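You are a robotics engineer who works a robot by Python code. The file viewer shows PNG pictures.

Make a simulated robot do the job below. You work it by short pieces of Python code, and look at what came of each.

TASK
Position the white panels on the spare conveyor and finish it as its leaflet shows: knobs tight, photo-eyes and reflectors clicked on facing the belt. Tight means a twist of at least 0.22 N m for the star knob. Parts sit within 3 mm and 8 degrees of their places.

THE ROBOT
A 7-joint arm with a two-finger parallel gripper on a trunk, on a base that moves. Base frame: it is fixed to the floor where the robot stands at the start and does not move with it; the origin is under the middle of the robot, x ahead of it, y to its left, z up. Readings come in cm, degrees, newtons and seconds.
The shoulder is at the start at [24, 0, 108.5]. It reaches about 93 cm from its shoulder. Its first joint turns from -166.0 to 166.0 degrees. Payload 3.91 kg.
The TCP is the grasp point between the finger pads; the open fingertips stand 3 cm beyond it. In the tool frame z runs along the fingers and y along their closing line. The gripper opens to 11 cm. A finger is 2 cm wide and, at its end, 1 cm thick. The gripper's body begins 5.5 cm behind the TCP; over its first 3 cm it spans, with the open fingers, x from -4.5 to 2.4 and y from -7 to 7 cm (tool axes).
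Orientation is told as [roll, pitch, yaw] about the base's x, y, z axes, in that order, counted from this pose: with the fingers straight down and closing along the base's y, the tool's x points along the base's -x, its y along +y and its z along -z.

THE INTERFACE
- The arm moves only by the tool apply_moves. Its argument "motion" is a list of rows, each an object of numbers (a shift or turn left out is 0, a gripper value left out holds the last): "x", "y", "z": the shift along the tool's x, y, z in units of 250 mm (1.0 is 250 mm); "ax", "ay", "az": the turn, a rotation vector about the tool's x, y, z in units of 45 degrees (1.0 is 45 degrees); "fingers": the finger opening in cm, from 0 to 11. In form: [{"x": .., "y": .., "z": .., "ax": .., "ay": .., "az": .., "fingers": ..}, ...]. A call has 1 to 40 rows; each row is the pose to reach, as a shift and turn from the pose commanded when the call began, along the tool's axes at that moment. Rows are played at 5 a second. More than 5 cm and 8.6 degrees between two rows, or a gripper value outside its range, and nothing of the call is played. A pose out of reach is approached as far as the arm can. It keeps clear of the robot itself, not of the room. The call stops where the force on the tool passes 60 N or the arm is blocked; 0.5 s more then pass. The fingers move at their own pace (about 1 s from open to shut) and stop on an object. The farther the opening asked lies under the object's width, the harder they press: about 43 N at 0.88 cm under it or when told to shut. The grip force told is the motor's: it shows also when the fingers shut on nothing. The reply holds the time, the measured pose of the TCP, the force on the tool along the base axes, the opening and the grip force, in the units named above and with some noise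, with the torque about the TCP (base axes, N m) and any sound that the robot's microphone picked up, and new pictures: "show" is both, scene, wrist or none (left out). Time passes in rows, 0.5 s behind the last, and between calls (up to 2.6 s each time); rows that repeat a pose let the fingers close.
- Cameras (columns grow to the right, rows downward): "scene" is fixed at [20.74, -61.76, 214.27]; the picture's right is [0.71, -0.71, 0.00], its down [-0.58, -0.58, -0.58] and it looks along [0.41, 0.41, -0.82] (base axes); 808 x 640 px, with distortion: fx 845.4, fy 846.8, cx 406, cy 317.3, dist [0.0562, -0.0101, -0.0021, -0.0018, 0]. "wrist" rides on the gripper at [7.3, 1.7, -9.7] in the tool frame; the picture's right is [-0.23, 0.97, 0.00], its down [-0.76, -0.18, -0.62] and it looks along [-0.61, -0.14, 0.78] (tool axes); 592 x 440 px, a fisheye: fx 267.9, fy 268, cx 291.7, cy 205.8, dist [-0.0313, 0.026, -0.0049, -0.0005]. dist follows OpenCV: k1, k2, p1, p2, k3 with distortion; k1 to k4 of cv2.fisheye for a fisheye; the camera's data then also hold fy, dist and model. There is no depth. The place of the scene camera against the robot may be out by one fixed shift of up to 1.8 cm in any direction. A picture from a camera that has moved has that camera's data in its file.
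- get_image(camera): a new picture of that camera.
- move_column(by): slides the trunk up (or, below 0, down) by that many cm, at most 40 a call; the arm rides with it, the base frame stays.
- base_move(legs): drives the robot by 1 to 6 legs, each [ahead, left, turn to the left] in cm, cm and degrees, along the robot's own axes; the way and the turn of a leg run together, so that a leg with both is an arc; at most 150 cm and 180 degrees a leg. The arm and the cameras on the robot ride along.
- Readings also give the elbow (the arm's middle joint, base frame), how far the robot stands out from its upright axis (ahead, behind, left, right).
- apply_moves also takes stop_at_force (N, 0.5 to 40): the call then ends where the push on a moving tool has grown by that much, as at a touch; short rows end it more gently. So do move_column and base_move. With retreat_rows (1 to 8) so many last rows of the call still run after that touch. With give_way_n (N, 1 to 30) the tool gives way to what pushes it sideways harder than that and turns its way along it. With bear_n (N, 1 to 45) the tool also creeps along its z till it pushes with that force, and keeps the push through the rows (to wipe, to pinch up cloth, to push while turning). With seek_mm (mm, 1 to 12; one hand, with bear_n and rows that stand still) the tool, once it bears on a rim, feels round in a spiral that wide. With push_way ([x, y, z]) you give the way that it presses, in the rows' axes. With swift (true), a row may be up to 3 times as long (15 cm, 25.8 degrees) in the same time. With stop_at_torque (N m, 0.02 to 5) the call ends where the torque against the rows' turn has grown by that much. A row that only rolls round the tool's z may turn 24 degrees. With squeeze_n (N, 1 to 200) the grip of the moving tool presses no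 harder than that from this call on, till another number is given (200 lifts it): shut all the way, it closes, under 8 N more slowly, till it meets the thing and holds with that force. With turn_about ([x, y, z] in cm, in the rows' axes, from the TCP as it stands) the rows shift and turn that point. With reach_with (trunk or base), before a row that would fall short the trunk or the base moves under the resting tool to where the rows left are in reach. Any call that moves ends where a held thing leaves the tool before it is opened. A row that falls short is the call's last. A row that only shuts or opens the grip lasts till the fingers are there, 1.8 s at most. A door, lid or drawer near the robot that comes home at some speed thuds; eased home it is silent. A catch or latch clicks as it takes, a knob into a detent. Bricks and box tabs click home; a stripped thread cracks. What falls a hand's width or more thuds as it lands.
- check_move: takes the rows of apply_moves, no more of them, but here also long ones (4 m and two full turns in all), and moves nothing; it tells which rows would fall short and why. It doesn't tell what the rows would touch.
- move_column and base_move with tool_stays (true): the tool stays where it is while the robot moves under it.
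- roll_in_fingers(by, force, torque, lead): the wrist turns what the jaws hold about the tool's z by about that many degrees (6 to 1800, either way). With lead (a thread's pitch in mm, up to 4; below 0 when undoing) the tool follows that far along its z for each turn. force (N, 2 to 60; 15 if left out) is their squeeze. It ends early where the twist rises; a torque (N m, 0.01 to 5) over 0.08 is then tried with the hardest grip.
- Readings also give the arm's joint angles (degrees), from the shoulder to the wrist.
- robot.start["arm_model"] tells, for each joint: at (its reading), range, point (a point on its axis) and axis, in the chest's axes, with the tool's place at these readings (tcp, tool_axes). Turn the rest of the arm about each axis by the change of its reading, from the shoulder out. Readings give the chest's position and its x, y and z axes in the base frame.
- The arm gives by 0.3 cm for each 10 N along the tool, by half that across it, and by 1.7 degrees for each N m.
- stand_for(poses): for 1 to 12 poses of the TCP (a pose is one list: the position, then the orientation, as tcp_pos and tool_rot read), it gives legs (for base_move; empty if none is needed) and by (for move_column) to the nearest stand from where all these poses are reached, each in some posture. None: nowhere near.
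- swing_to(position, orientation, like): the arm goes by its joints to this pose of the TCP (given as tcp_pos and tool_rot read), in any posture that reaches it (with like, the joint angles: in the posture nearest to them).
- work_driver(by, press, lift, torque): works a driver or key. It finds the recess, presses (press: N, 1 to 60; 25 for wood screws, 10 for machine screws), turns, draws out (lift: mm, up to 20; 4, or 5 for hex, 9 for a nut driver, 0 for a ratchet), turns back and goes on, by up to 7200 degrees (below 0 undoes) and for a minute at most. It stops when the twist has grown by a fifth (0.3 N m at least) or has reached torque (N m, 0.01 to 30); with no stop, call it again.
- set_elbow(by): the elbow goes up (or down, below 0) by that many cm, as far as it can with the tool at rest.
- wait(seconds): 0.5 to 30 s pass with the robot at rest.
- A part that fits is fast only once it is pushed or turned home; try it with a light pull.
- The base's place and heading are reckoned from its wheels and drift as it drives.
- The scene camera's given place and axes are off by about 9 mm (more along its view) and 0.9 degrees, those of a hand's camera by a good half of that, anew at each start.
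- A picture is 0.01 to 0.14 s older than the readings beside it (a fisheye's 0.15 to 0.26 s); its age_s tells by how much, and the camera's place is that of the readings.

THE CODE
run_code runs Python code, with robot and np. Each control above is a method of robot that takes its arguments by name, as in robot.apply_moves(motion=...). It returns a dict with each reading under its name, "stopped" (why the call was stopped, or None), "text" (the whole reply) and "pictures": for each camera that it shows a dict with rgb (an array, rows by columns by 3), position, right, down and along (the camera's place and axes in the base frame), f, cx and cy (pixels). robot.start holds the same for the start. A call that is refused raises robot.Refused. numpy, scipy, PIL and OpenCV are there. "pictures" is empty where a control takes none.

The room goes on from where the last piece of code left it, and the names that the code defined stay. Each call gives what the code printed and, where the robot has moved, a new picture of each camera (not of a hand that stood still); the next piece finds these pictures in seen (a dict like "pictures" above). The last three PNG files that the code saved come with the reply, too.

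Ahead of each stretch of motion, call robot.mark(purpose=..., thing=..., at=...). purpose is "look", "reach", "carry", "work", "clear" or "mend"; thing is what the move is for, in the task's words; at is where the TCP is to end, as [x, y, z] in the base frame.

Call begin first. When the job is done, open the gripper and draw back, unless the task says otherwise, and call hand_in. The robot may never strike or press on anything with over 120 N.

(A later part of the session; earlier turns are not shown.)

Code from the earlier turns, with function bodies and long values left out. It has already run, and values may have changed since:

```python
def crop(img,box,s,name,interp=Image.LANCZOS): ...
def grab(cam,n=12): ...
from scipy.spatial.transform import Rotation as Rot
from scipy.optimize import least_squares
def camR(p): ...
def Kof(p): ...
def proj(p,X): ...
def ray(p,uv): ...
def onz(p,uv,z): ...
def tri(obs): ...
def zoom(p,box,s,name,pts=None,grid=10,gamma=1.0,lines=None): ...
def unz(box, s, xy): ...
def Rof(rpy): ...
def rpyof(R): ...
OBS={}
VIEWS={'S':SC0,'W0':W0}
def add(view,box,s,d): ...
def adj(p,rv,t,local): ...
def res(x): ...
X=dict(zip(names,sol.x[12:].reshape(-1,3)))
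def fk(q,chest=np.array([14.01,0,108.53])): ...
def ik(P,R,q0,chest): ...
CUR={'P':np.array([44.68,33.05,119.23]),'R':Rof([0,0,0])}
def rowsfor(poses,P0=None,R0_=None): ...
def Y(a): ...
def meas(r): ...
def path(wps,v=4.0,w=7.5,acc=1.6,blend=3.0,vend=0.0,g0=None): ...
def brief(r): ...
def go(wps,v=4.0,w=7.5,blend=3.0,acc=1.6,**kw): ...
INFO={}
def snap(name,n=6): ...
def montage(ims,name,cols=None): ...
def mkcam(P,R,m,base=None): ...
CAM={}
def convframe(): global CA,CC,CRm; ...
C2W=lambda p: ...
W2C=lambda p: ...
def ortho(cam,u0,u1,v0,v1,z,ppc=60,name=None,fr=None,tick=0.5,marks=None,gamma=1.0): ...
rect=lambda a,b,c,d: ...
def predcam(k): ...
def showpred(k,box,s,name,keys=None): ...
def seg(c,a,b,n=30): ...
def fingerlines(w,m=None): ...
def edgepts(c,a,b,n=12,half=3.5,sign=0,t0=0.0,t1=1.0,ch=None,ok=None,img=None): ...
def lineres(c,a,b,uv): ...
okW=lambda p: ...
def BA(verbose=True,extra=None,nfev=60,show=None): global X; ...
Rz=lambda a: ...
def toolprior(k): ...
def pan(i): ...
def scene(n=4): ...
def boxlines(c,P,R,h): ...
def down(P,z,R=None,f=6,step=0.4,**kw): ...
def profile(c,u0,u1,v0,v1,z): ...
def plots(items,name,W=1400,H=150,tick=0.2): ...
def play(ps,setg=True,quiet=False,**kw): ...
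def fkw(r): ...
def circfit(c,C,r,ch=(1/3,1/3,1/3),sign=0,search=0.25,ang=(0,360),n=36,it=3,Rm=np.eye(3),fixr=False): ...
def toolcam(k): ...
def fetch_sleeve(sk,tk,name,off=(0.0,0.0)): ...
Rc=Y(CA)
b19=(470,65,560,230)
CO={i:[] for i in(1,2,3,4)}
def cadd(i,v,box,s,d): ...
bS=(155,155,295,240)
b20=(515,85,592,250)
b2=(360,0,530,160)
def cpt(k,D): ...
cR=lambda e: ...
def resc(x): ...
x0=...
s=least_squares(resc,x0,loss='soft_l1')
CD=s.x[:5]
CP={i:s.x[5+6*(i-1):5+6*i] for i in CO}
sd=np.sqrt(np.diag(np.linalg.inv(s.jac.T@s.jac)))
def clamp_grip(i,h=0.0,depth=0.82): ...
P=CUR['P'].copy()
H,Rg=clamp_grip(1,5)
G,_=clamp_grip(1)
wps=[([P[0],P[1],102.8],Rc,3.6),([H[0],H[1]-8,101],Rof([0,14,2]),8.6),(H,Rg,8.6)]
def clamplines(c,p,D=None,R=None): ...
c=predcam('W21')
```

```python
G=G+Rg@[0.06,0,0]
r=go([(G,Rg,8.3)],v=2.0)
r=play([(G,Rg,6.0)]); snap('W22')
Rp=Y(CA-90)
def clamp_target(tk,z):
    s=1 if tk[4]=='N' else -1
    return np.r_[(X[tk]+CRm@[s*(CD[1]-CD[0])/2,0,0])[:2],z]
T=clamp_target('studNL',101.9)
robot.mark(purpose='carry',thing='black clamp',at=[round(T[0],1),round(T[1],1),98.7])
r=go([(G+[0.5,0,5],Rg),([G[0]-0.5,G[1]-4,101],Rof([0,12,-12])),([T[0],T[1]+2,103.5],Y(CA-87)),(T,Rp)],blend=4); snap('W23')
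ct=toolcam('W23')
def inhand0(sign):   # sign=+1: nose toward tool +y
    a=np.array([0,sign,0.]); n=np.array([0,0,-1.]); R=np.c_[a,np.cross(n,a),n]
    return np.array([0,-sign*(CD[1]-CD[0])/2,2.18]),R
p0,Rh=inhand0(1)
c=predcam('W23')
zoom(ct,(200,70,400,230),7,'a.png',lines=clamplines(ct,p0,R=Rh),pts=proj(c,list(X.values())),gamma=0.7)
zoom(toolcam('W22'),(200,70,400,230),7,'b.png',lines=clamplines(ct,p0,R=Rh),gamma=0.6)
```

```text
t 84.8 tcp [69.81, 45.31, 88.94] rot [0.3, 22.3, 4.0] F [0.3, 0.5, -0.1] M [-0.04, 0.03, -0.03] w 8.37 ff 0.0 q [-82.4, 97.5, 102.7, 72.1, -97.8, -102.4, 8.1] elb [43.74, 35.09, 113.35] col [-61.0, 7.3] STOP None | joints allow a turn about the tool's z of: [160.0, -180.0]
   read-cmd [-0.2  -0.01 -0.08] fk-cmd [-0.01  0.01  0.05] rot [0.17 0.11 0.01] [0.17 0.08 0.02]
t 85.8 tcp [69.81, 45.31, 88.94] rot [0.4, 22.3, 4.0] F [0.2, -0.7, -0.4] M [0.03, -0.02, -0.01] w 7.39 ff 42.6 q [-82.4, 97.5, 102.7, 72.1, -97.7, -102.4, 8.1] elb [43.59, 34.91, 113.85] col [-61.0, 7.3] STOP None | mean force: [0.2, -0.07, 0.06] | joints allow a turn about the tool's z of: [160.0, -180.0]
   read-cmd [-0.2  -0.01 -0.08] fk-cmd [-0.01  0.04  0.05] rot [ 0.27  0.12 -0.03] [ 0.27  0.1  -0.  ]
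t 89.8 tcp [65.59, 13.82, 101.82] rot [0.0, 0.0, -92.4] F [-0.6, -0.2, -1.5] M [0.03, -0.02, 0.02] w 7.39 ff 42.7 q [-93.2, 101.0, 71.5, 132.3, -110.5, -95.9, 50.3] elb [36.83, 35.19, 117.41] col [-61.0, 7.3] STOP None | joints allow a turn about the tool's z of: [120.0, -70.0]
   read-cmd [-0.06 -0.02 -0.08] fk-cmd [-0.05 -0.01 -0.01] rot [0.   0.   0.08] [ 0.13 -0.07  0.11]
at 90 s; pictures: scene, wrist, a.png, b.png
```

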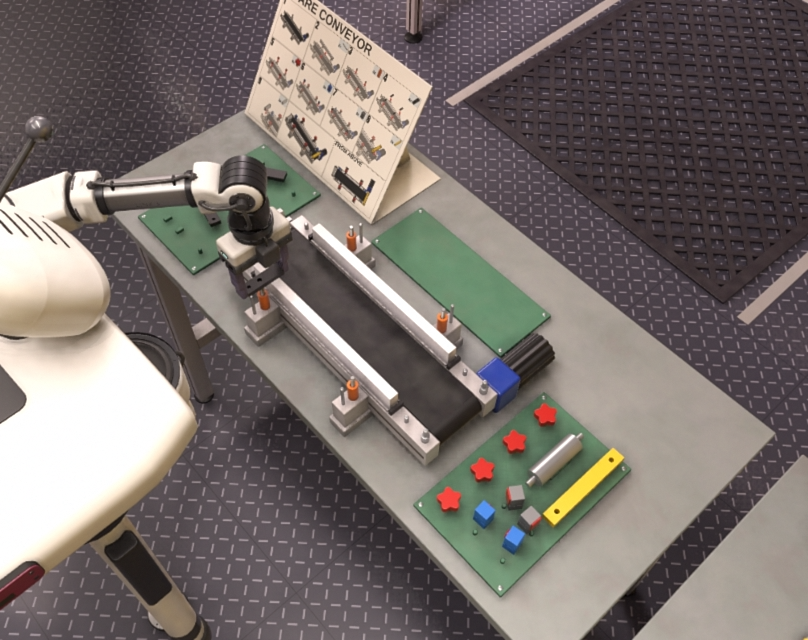

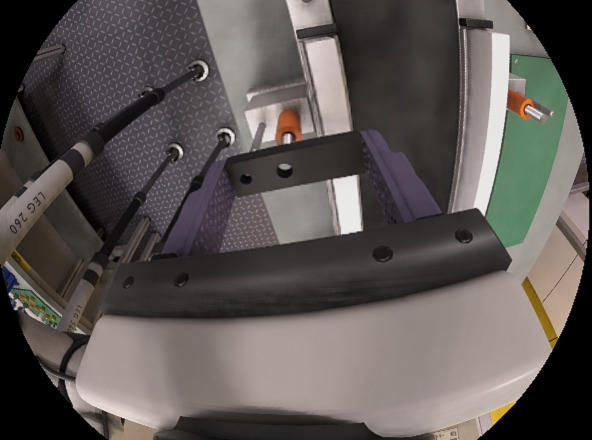

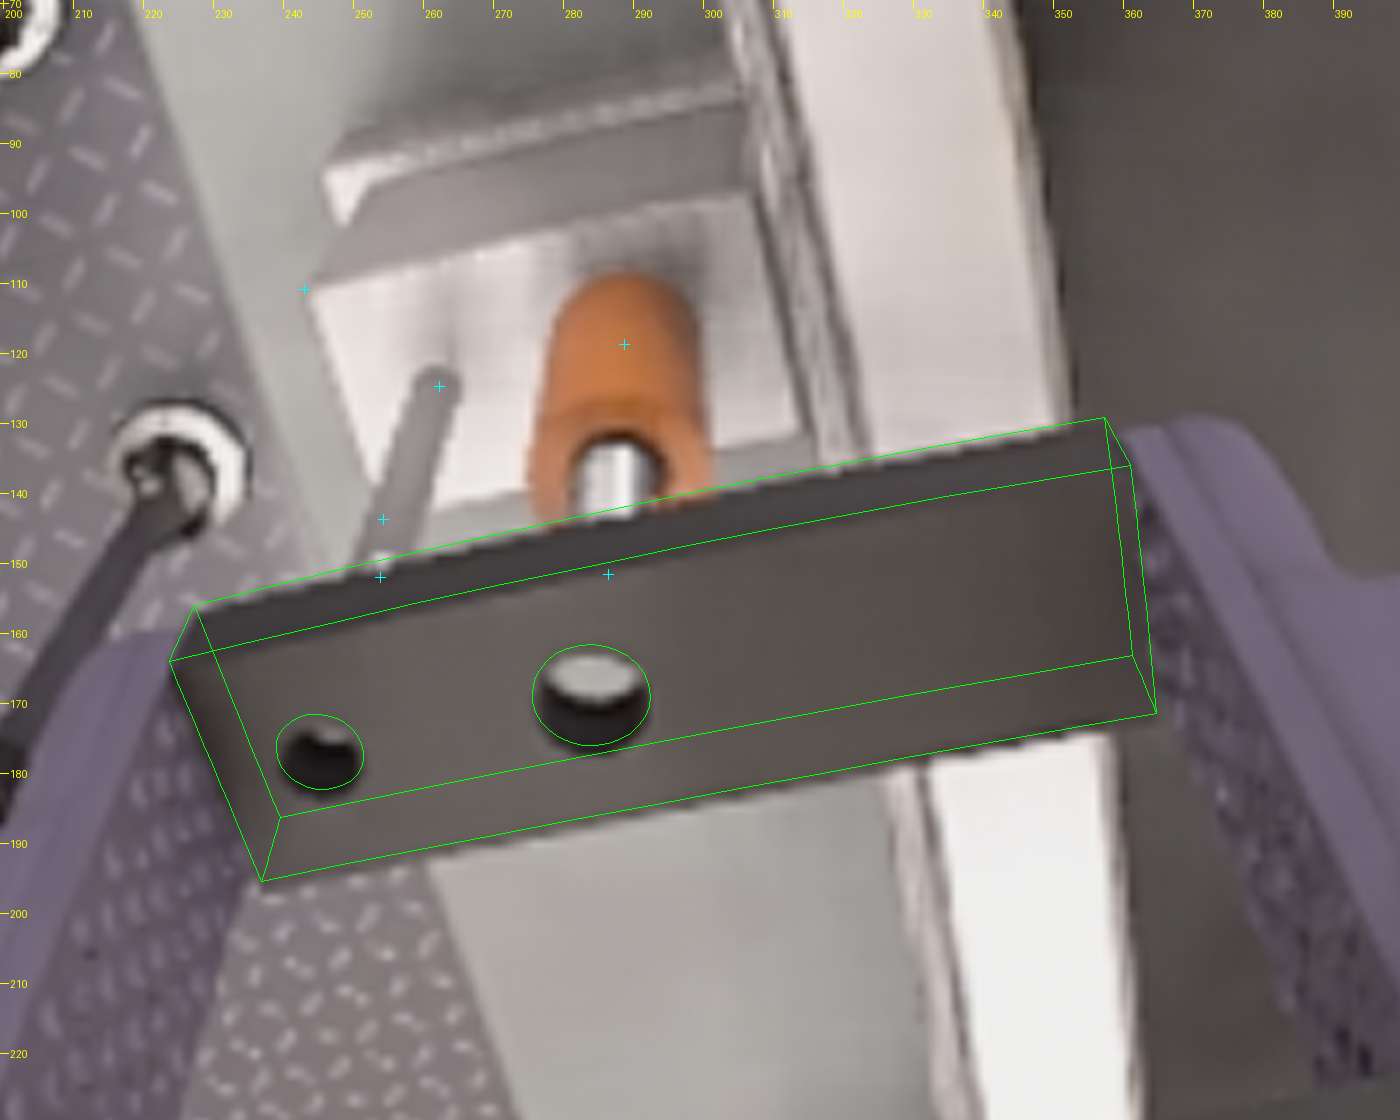

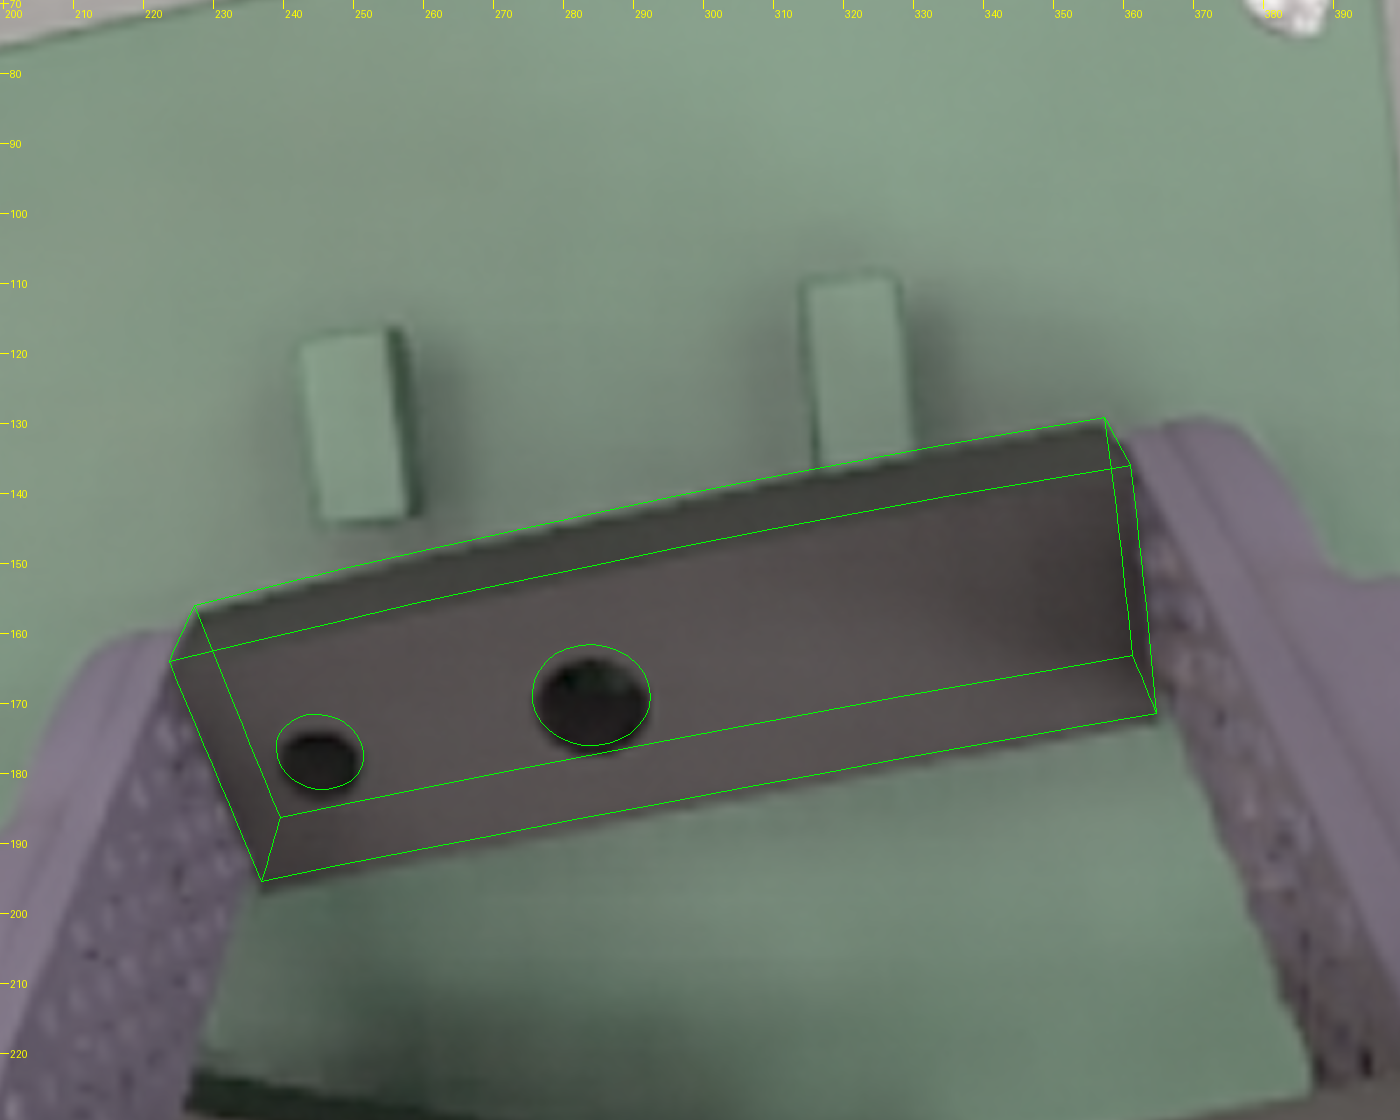

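```python
def clamp_inhand(k,sign,z=2.18):
    ct=toolcam(k); p0,Rh=inhand0(sign); p0[2]=z; out=[]
    for a,rr in((0,0.44),(-CD[4],0.33)):
        C=p0+Rh@[a,0,0]; o=circfit(ct,C,rr,sign=1,search=0.2,ang=(100,260),fixr=True,n=24); o2=circfit(ct,C,rr,sign=1,search=0.2); out.append((o[0],o2[0],o2[1]))
    e=[]
    for b,zz in((CD[2]/2,z+CD[3]),(-CD[2]/2,z)):
        A,B=np.array([b,-3.2,zz]),np.array([b,3.2,zz]); pts=edgepts(ct,A,B,14,4); q=onz(ct,pts,zz); f=least_squares(lambda x:x[0]+x[1]*q[:,1]-q[:,0],[b,0],loss='cauchy',f_scale=0.02).x; e.append((f[0]-b,np.degrees(f[1])))
    print('holes',out,'edges (dx, slope deg)',np.array(e))
    return out,e
clamp_inhand('W22',1); clamp_inhand('W23',1)
r=down(CUR['P'][:2]+[0.04,0.08],98.55,f=8,step=0.4)
snap('W24'); INFO['W24']['nocmd']=True; zoom(VIEWS['W24'],(200,80,400,240),6,'a.png',gamma=0.7)
```

```text
holes [(array([-0.1 , -0.61,  2.18]), array([-0.1 , -0.61,  2.18]), np.float64(0.4370772137283375)), (array([-0.12, -2.84,  2.18]), array([-0.12, -2.83,  2.18]), np.float64(0.33220529693368445))] edges (dx, slope deg) [[-0.04  0.25]
 [-0.11  0.27]]
holes [(array([-0.1 , -0.62,  2.18]), array([-0.  , -0.59,  2.18]), np.float64(0.5171947483738801)), (array([-0.11, -2.83,  2.18]), array([-0.12, -2.83,  2.18]), np.float64(0.32165832228874397))] edges (dx, slope deg) [[-0.04  0.24]
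 [-0.1   0.28]]
t 91.9 tcp [65.67, 13.95, 98.83] rot [0.3, 0.0, -92.3] F [1.4, 1.6, 5.2] M [-0.03, -0.15, 0.04] w 7.39 ff 43.0 q [-93.4, 99.3, 75.7, 134.0, -106.3, -93.4, 49.9] elb [36.63, 35.51, 116.13] col [-61.0, 7.3] STOP None | joints allow a turn about the tool's z of: [120.0, -100.0]
   read-cmd [-0.02  0.03  0.28] fk-cmd [ 0.02 -0.06  0.27] rot [-0.01 -0.3   0.18] [ 0.09 -0.38  0.19]
at 92 s; pictures: scene, wrist, a.png
```

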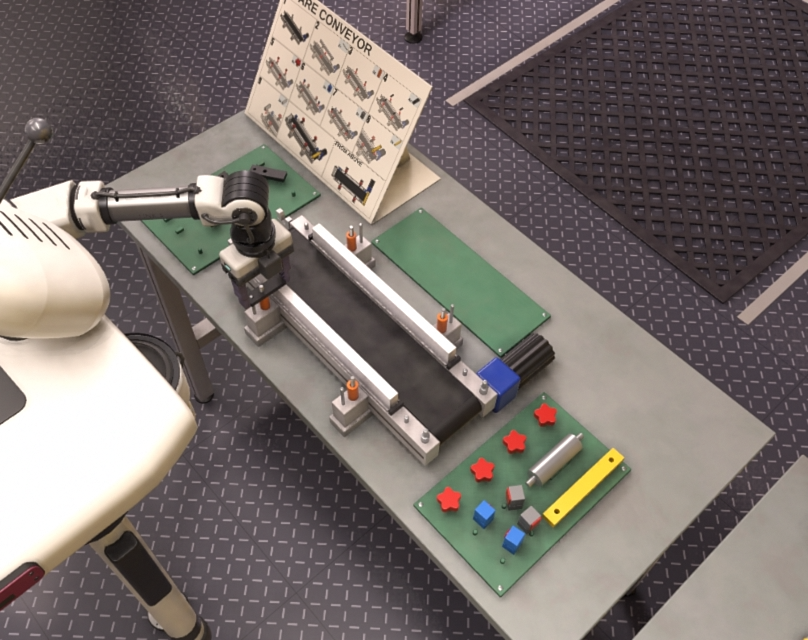

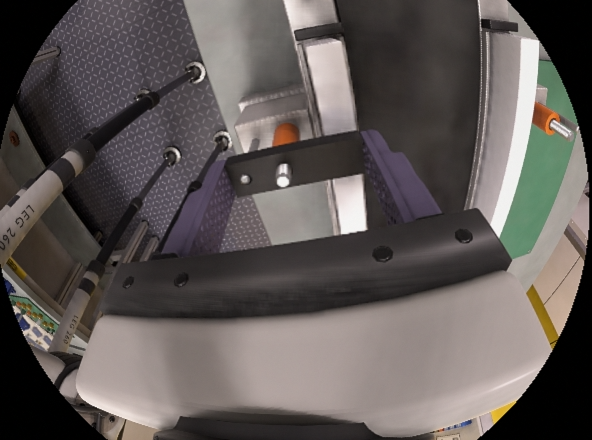

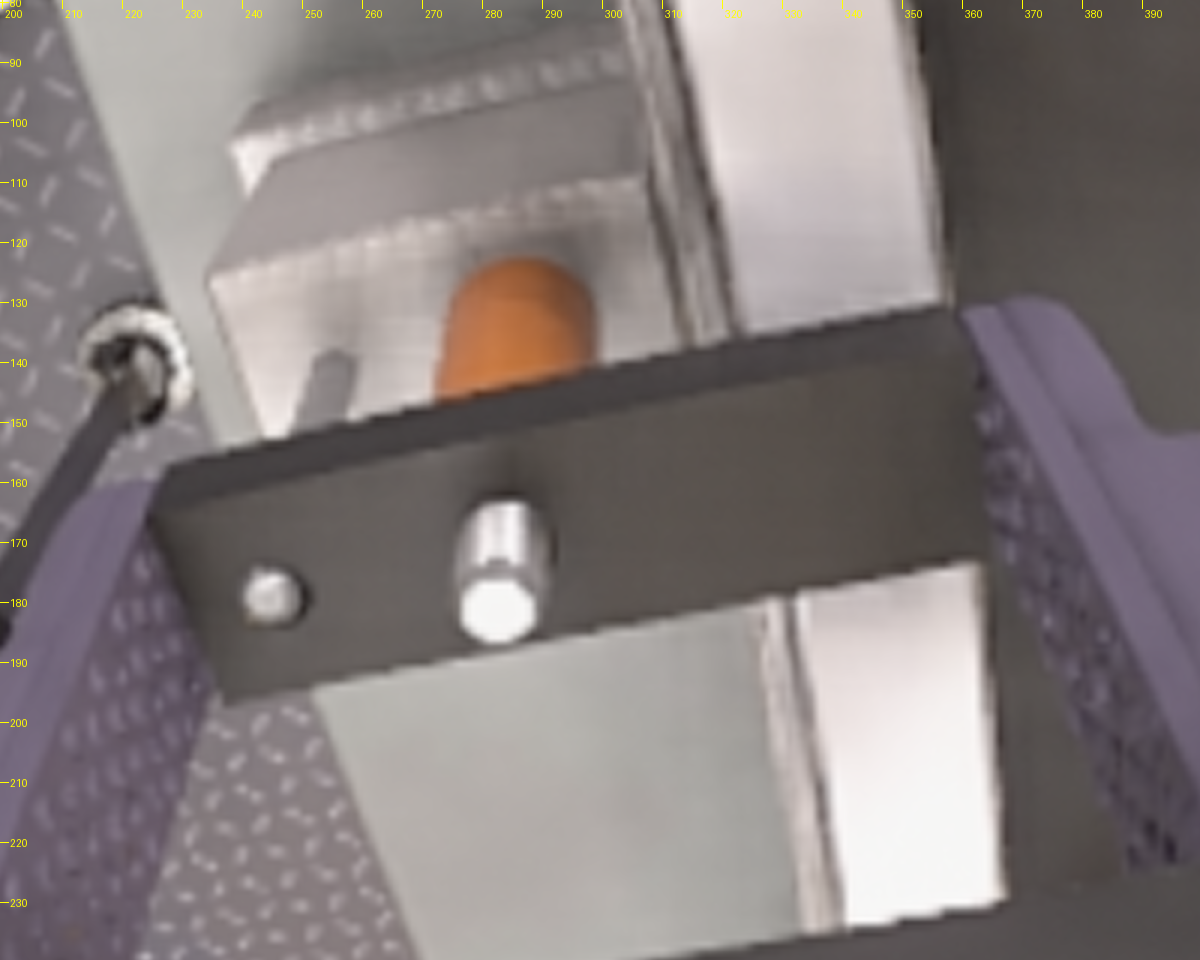

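```python
def fit_clamp_view(i,k,apply=True):
    c=predcam(k); p=CP[i].copy(); R=cR(p[3:]); d=[]
    for a,rr in((0,0.44),(-CD[4],0.33)):
        C=p[:3]+R@[a,0,0]; o=circfit(c,C,rr,sign=1,search=0.2,Rm=R); d.append(R.T@(o[0]-C)); print('hole',d[-1],o[1:])
    return np.array(d)
def to_clamp(i,name,depth=0.82,via=None):
    P,R=CUR['P'].copy(),CUR['R']; H,Rg=clamp_grip(i,5,depth); G,_=clamp_grip(i,0,depth)
    e=rpyof(Rg); mid=np.array([H[0],H[1]-7,101.5]) if via is None else via
    wps=[([P[0],P[1],102.8],R,8.3),(mid,Rof([e[0]*.6,e[1]*.6,e[2]-7]),8.5),(H,Rg,8.5)]
    t=robot.check_move(motion=rowsfor(wps+[(G,Rg)]))['text']; print(t); assert 'every row' in t
    robot.mark(purpose='clear',thing='black clamp',at=[P[0],P[1],102.8])
    play([(P,R,8.3)])
    robot.mark(purpose='reach',thing='black clamp',at=G.round(1).tolist())
    go(wps,blend=3.5); snap(name); c=predcam(name)
    zoom(c,(200,60,420,250),6,'a.png',lines=sum([clamplines(c,CP[j]) for j in CP if j>=i],[]),gamma=0.6)
    return G,Rg,fit_clamp_view(i,name)
CP[2][3:5]=0
G,Rg,d=to_clamp(2,'W25',0.78)
Sn=scene(); zoom(Sn,(230,265,300,335),10,'b.png')
```

```text
every row is in reach
t 93.1 tcp [65.66, 13.94, 98.83] rot [0.5, 0.1, -92.4] F [-0.5, -1.1, 0.0] M [0.0, -0.02, -0.01] w 8.25 ff 0.0 q [-93.5, 99.2, 75.6, 134.0, -106.3, -93.5, 50.0] elb [36.63, 35.51, 116.13] col [-60.8, 7.4] STOP None | mean force: [0.01, 0.21, 0.14] | joints allow a turn about the tool's z of: [120.0, -90.0]
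   read-cmd [-0.03  0.02  0.28] fk-cmd [-0.01 -0.01  0.27] rot [ 0.08 -0.5   0.08] [ 0.06 -0.41  0.17]
t 96.8 tcp [73.45, 42.48, 94.56] rot [0.2, 0.2, -16.1] F [-0.2, -0.5, 0.3] M [-0.01, 0.01, -0.01] w 8.47 ff 0.1 q [-91.6, 98.4, 90.8, 86.5, -98.3, -89.9, 21.2] elb [38.03, 35.46, 114.7] col [-60.8, 7.4] STOP None | joints allow a turn about the tool's z of: [150.0, -190.0]
   read-cmd [-0.16  0.12 -0.1 ] fk-cmd [-0.09  0.02  0.02] rot [0.25 0.14 0.12] [0.11 0.18 0.08]
hole [0.06 0.09 0.  ] (np.float64(0.4278122158819968), np.float64(0.0050929640147620026))
hole [0.05 0.09 0.  ] (np.float64(0.3212465440985116), np.float64(0.005660178631352264))
at 97 s; pictures: scene, wrist, a.png, b.png
```

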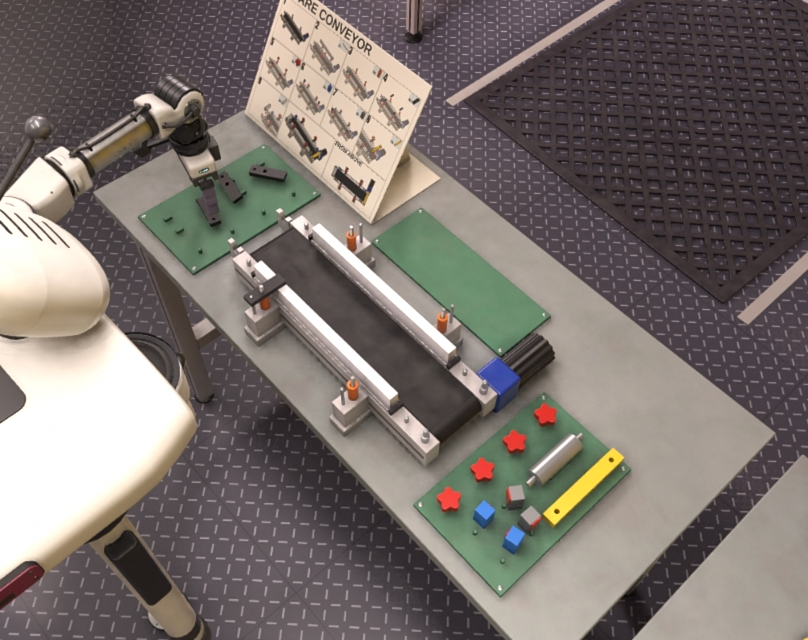

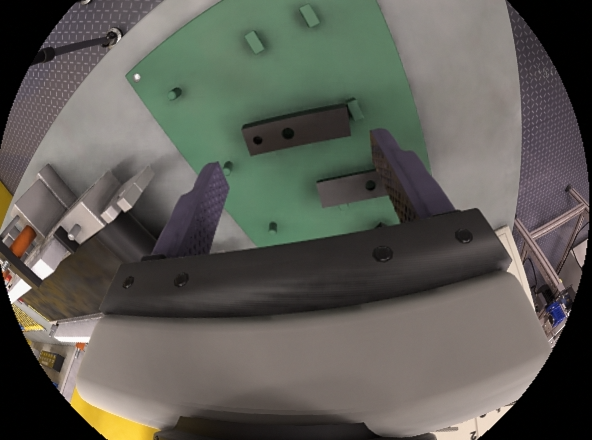

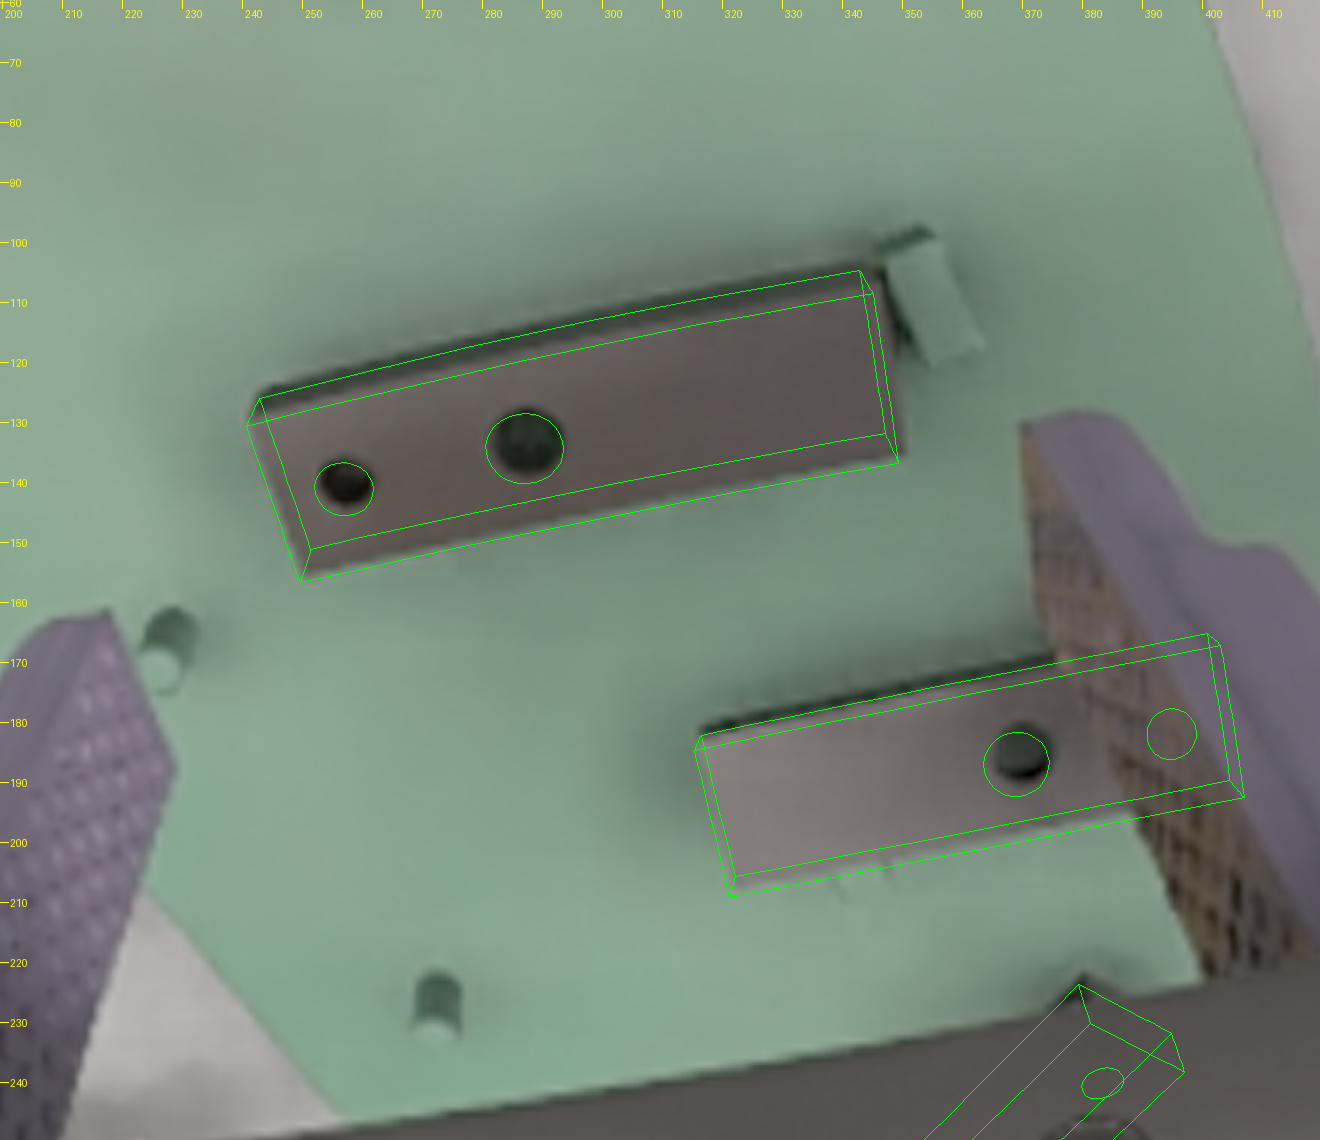

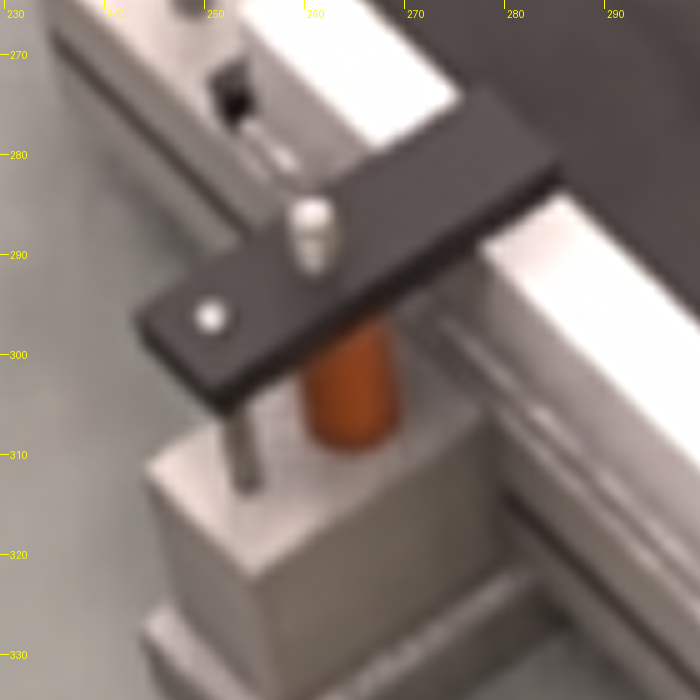

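```python
def carry_clamp(G,Rg,tk,name,sign,z,via):
    go([(G,Rg,8.2)],v=2.0)
    play([(G,Rg,6.0)]); snap(name+'g')
    T=clamp_target(tk,101.9)
    robot.mark(purpose='carry',thing='black clamp',at=[round(T[0],1),round(T[1],1),98.7])
    e=rpyof(Rg); up=G-Rg[:,2]*5
    wps=[(up,Rg),(via,Rof([e[0]*.5,e[1]*.5,e[2]+(CA-90-e[2])*0.2])),([T[0],T[1]+2,103.5],Y(CA-87)),(T,Rp)]
    go(wps,blend=4); snap(name)
    ct=toolcam(name); p0,Rh=inhand0(sign); p0[2]=z; c=predcam(name)
    clamp_inhand(name+'g',sign,z); print('tool',toolprior(name)[0],'cmd',CUR['P'])
    zoom(ct,(200,70,400,230),7,'a.png',lines=clamplines(ct,p0,R=Rh),pts=proj(c,list(X.values())),gamma=0.7)
G=G+[0.02,0.03,0]
carry_clamp(G,Rg,'studNR','W26',1,2.22,[G[0]-1,G[1]-5,102.5])
```

```text
t 98.1 tcp [73.69, 42.32, 89.66] rot [0.0, 0.2, -16.1] F [0.2, 0.0, 0.1] M [-0.03, 0.02, -0.03] w 8.27 ff 0.1 q [-91.4, 95.0, 94.2, 87.0, -95.2, -86.1, 20.9] elb [38.42, 35.78, 112.4] col [-60.8, 7.4] STOP None | joints allow a turn about the tool's z of: [150.0, -190.0]
   read-cmd [ 0.06 -0.07  0.  ] fk-cmd [ 0.04 -0.03  0.1 ] rot [0.06 0.19 0.12] [ 0.02  0.01 -0.04]
t 98.9 tcp [73.68, 42.32, 89.68] rot [0.0, 0.2, -16.1] F [0.0, -0.3, 0.1] M [-0.02, 0.0, 0.0] w 7.37 ff 43.3 q [-91.4, 95.0, 94.2, 87.0, -95.2, -86.1, 20.9] elb [38.13, 35.82, 112.37] col [-60.8, 7.4] STOP None | mean force: [0.11, -0.15, -0.22] | joints allow a turn about the tool's z of: [150.0, -190.0]
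   read-cmd [ 0.05 -0.07  0.02] fk-cmd [ 0.04 -0.03  0.1 ] rot [0.06 0.19 0.12] [ 0.02  0.01 -0.04]
t 103.1 tcp [64.58, -10.19, 101.97] rot [0.1, 0.2, -92.4] F [0.6, -0.4, -1.2] M [0.02, -0.01, -0.01] w 7.38 ff 43.2 q [-53.5, 107.0, 71.7, 135.9, -114.7, -90.2, 7.1] elb [58.31, 25.14, 120.86] col [-60.8, 7.4] STOP None | joints allow a turn about the tool's z of: [170.0, -180.0]
   read-cmd [-0.04 -0.09  0.07] fk-cmd [ 0.02 -0.06  0.13] rot [ 0.2  -0.11  0.08] [ 0.26 -0.06  0.12]
holes [(array([ 0.04, -0.61,  2.22]), array([ 0.04, -0.61,  2.22]), np.float64(0.4380649662336638)), (array([ 0.03, -2.81,  2.22]), array([ 0.03, -2.81,  2.22]), np.float64(0.32800275751954605))] edges (dx, slope deg) [[ 0.09 -0.02]
 [ 0.02 -0.08]]
tool [ 64.58 -10.16 101.99] cmd [ 64.62 -10.1  101.9 ]
at 103 s; pictures: scene, wrist, a.png
```

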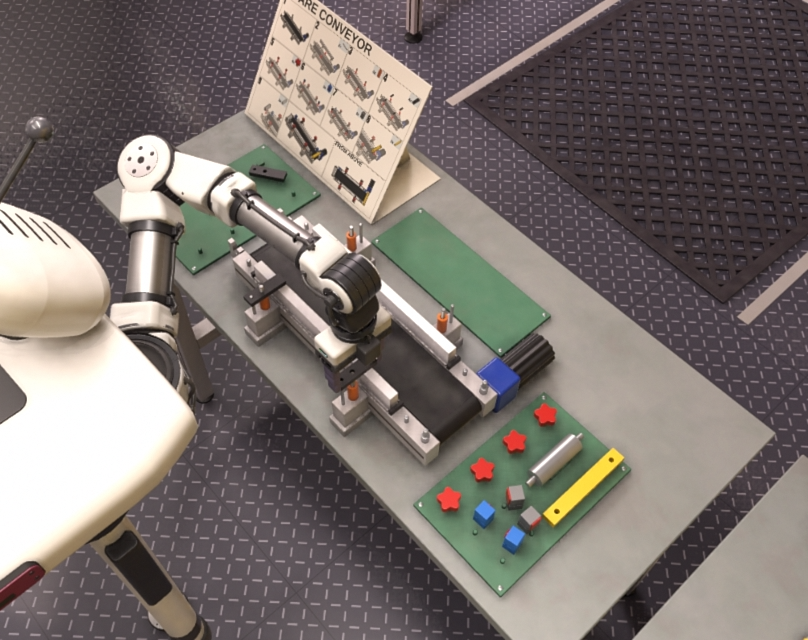

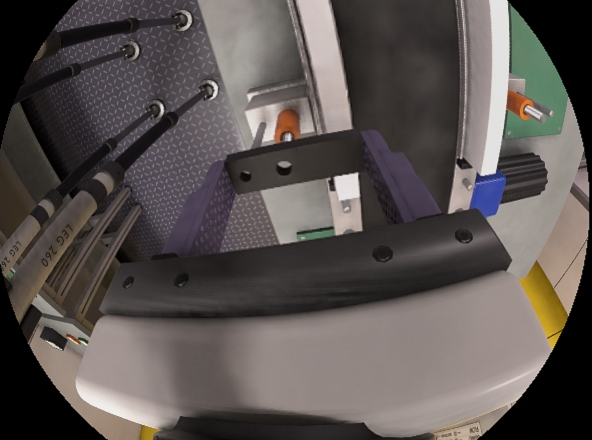

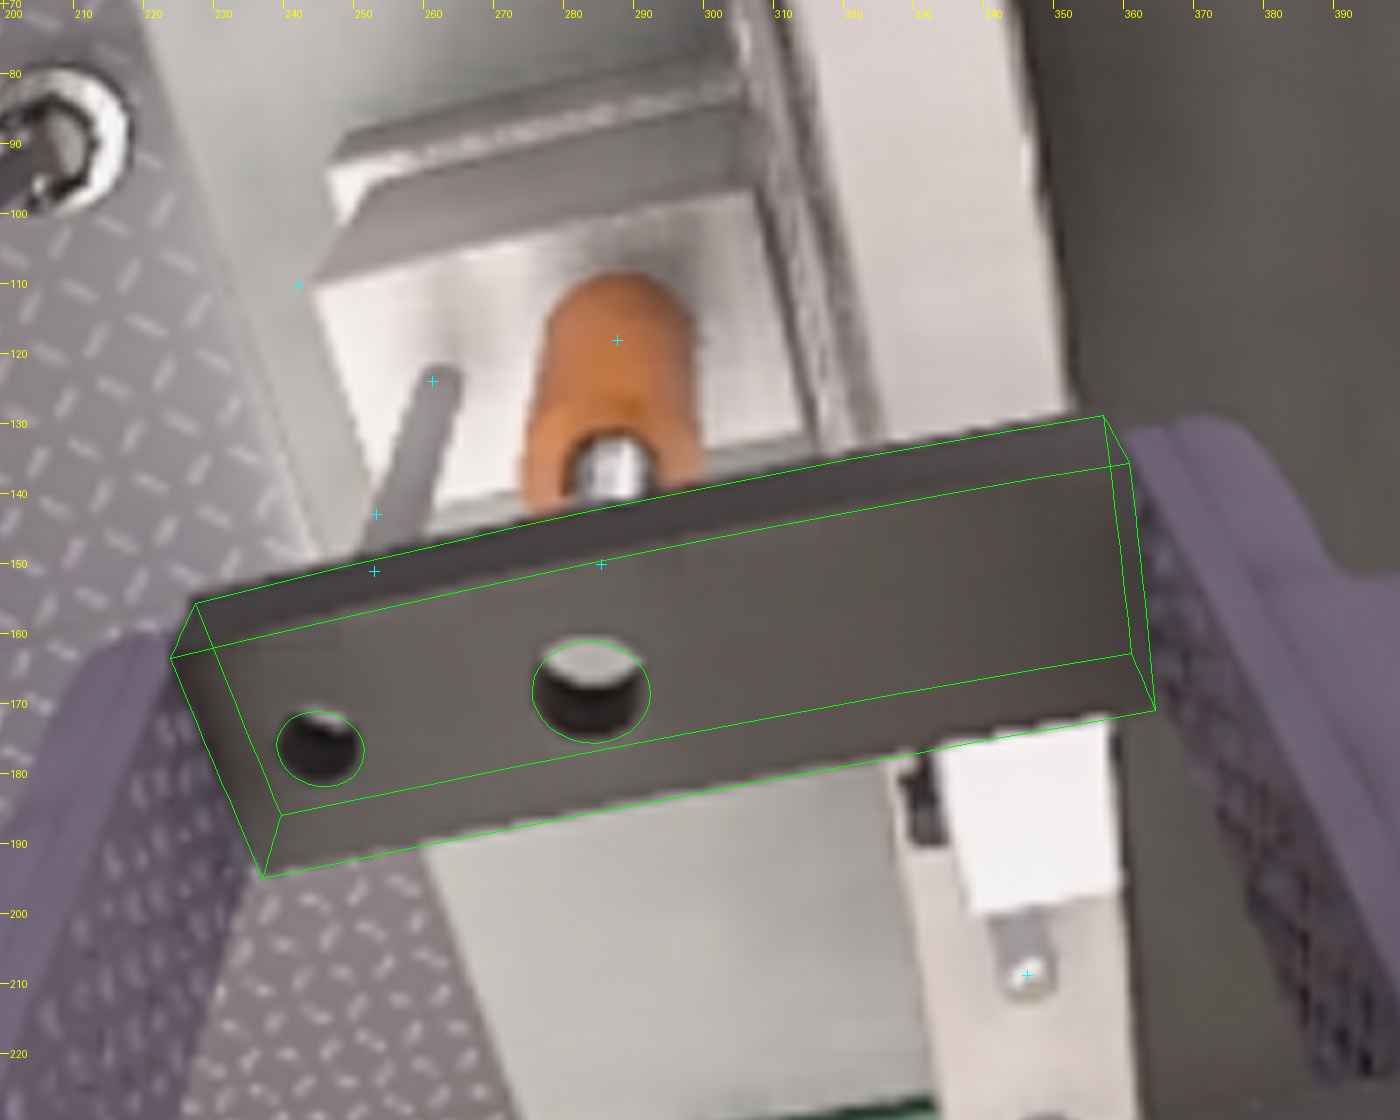

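```python
r=down(CUR['P'][:2]+[0.04,-0.04],98.65,f=8,step=0.4)
snap('W27'); INFO['W27']['nocmd']=True; zoom(VIEWS['W27'],(200,80,400,240),5,'a.png',gamma=0.7)
```

```text
t 105.2 tcp [64.61, -10.24, 98.93] rot [0.2, 0.1, -92.4] F [0.7, 0.0, 4.4] M [0.02, 0.05, 0.0] w 7.38 ff 42.7 q [-53.0, 104.8, 76.4, 137.8, -109.8, -88.1, 6.2] elb [58.85, 25.54, 119.69] col [-60.8, 7.4] STOP None | joints allow a turn about the tool's z of: [170.0, -180.0]
   read-cmd [-0.05 -0.1   0.28] fk-cmd [ 0.02 -0.02  0.26] rot [ 0.09 -0.2   0.08] [ 0.19 -0.08 -0.05]
at 105 s; pictures: scene, wrist, a.png
```

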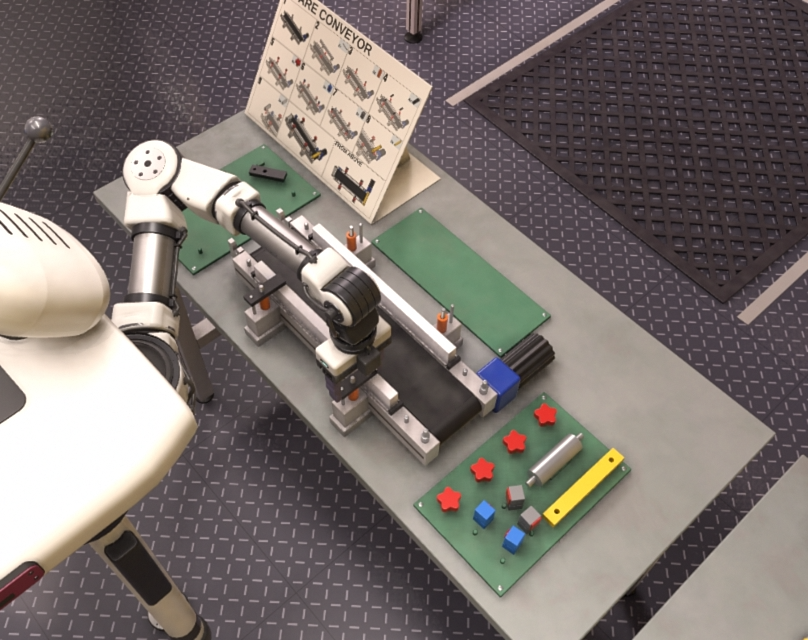

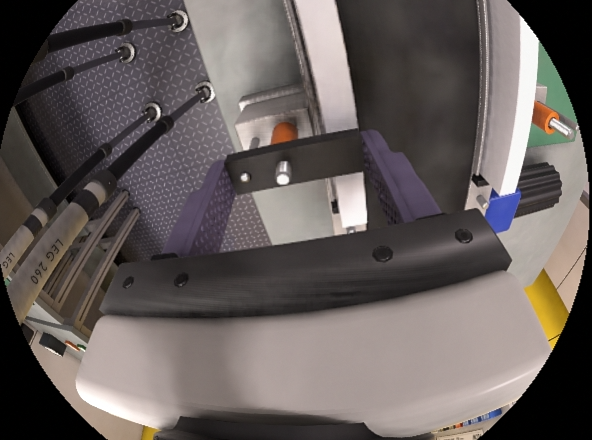

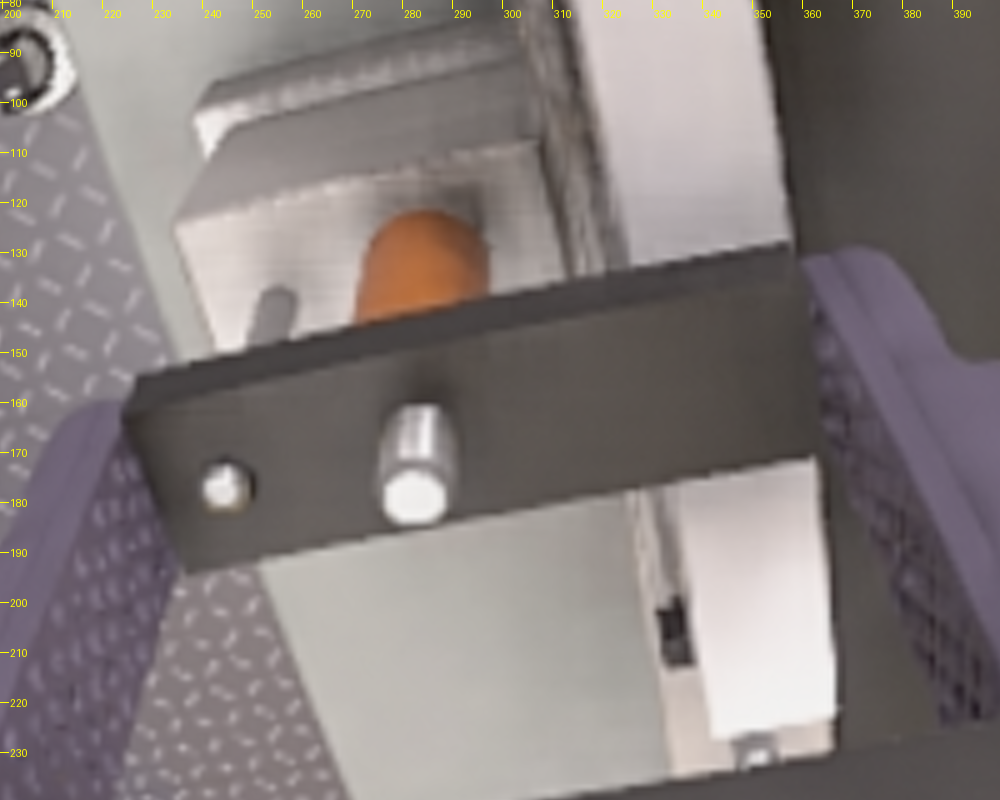

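```python
G,Rg,d=to_clamp(3,'W28',0.80)
print(toolprior('W28')[0]-CUR['P'])
```

```text
every row is in reach
t 106.4 tcp [64.61, -10.24, 98.93] rot [0.2, 0.2, -92.4] F [0.3, 0.1, -0.4] M [0.03, -0.01, 0.01] w 8.29 ff 0.1 q [-53.0, 104.8, 76.3, 137.8, -109.9, -88.1, 6.1] elb [58.85, 25.54, 119.69] col [-61.0, 7.3] STOP None | mean force: [0.14, 0.1, -0.15] | joints allow a turn about the tool's z of: [170.0, -180.0]
   read-cmd [-0.05 -0.1   0.28] fk-cmd [-0.   -0.05  0.29] rot [ 0.19 -0.21  0.08] [ 0.13 -0.05  0.03]
t 110.7 tcp [77.64, 44.93, 93.9] rot [4.7, -21.8, -13.7] F [-0.1, -0.3, -0.2] M [0.03, -0.02, 0.04] w 8.48 ff 0.0 q [-95.7, 85.1, 79.8, 87.5, -88.4, -78.1, 21.8] elb [35.49, 36.21, 106.76] col [-61.0, 7.3] STOP None | joints allow a turn about the tool's z of: [150.0, -190.0]
   read-cmd [-0.09  0.12  0.  ] fk-cmd [-0.07  0.16  0.1 ] rot [ 0.06 -0.08 -0.23] [ 0.14  0.02 -0.16]
hole [0.01 0.   0.  ] (np.float64(0.43335362225640733), np.float64(0.005007989599593504))
hole [ 0.  0. -0.] (np.float64(0.3274530753615475), np.float64(0.005328148757354045))
[-0.07  0.09  0.03]
at 111 s; pictures: scene, wrist, a.png
```

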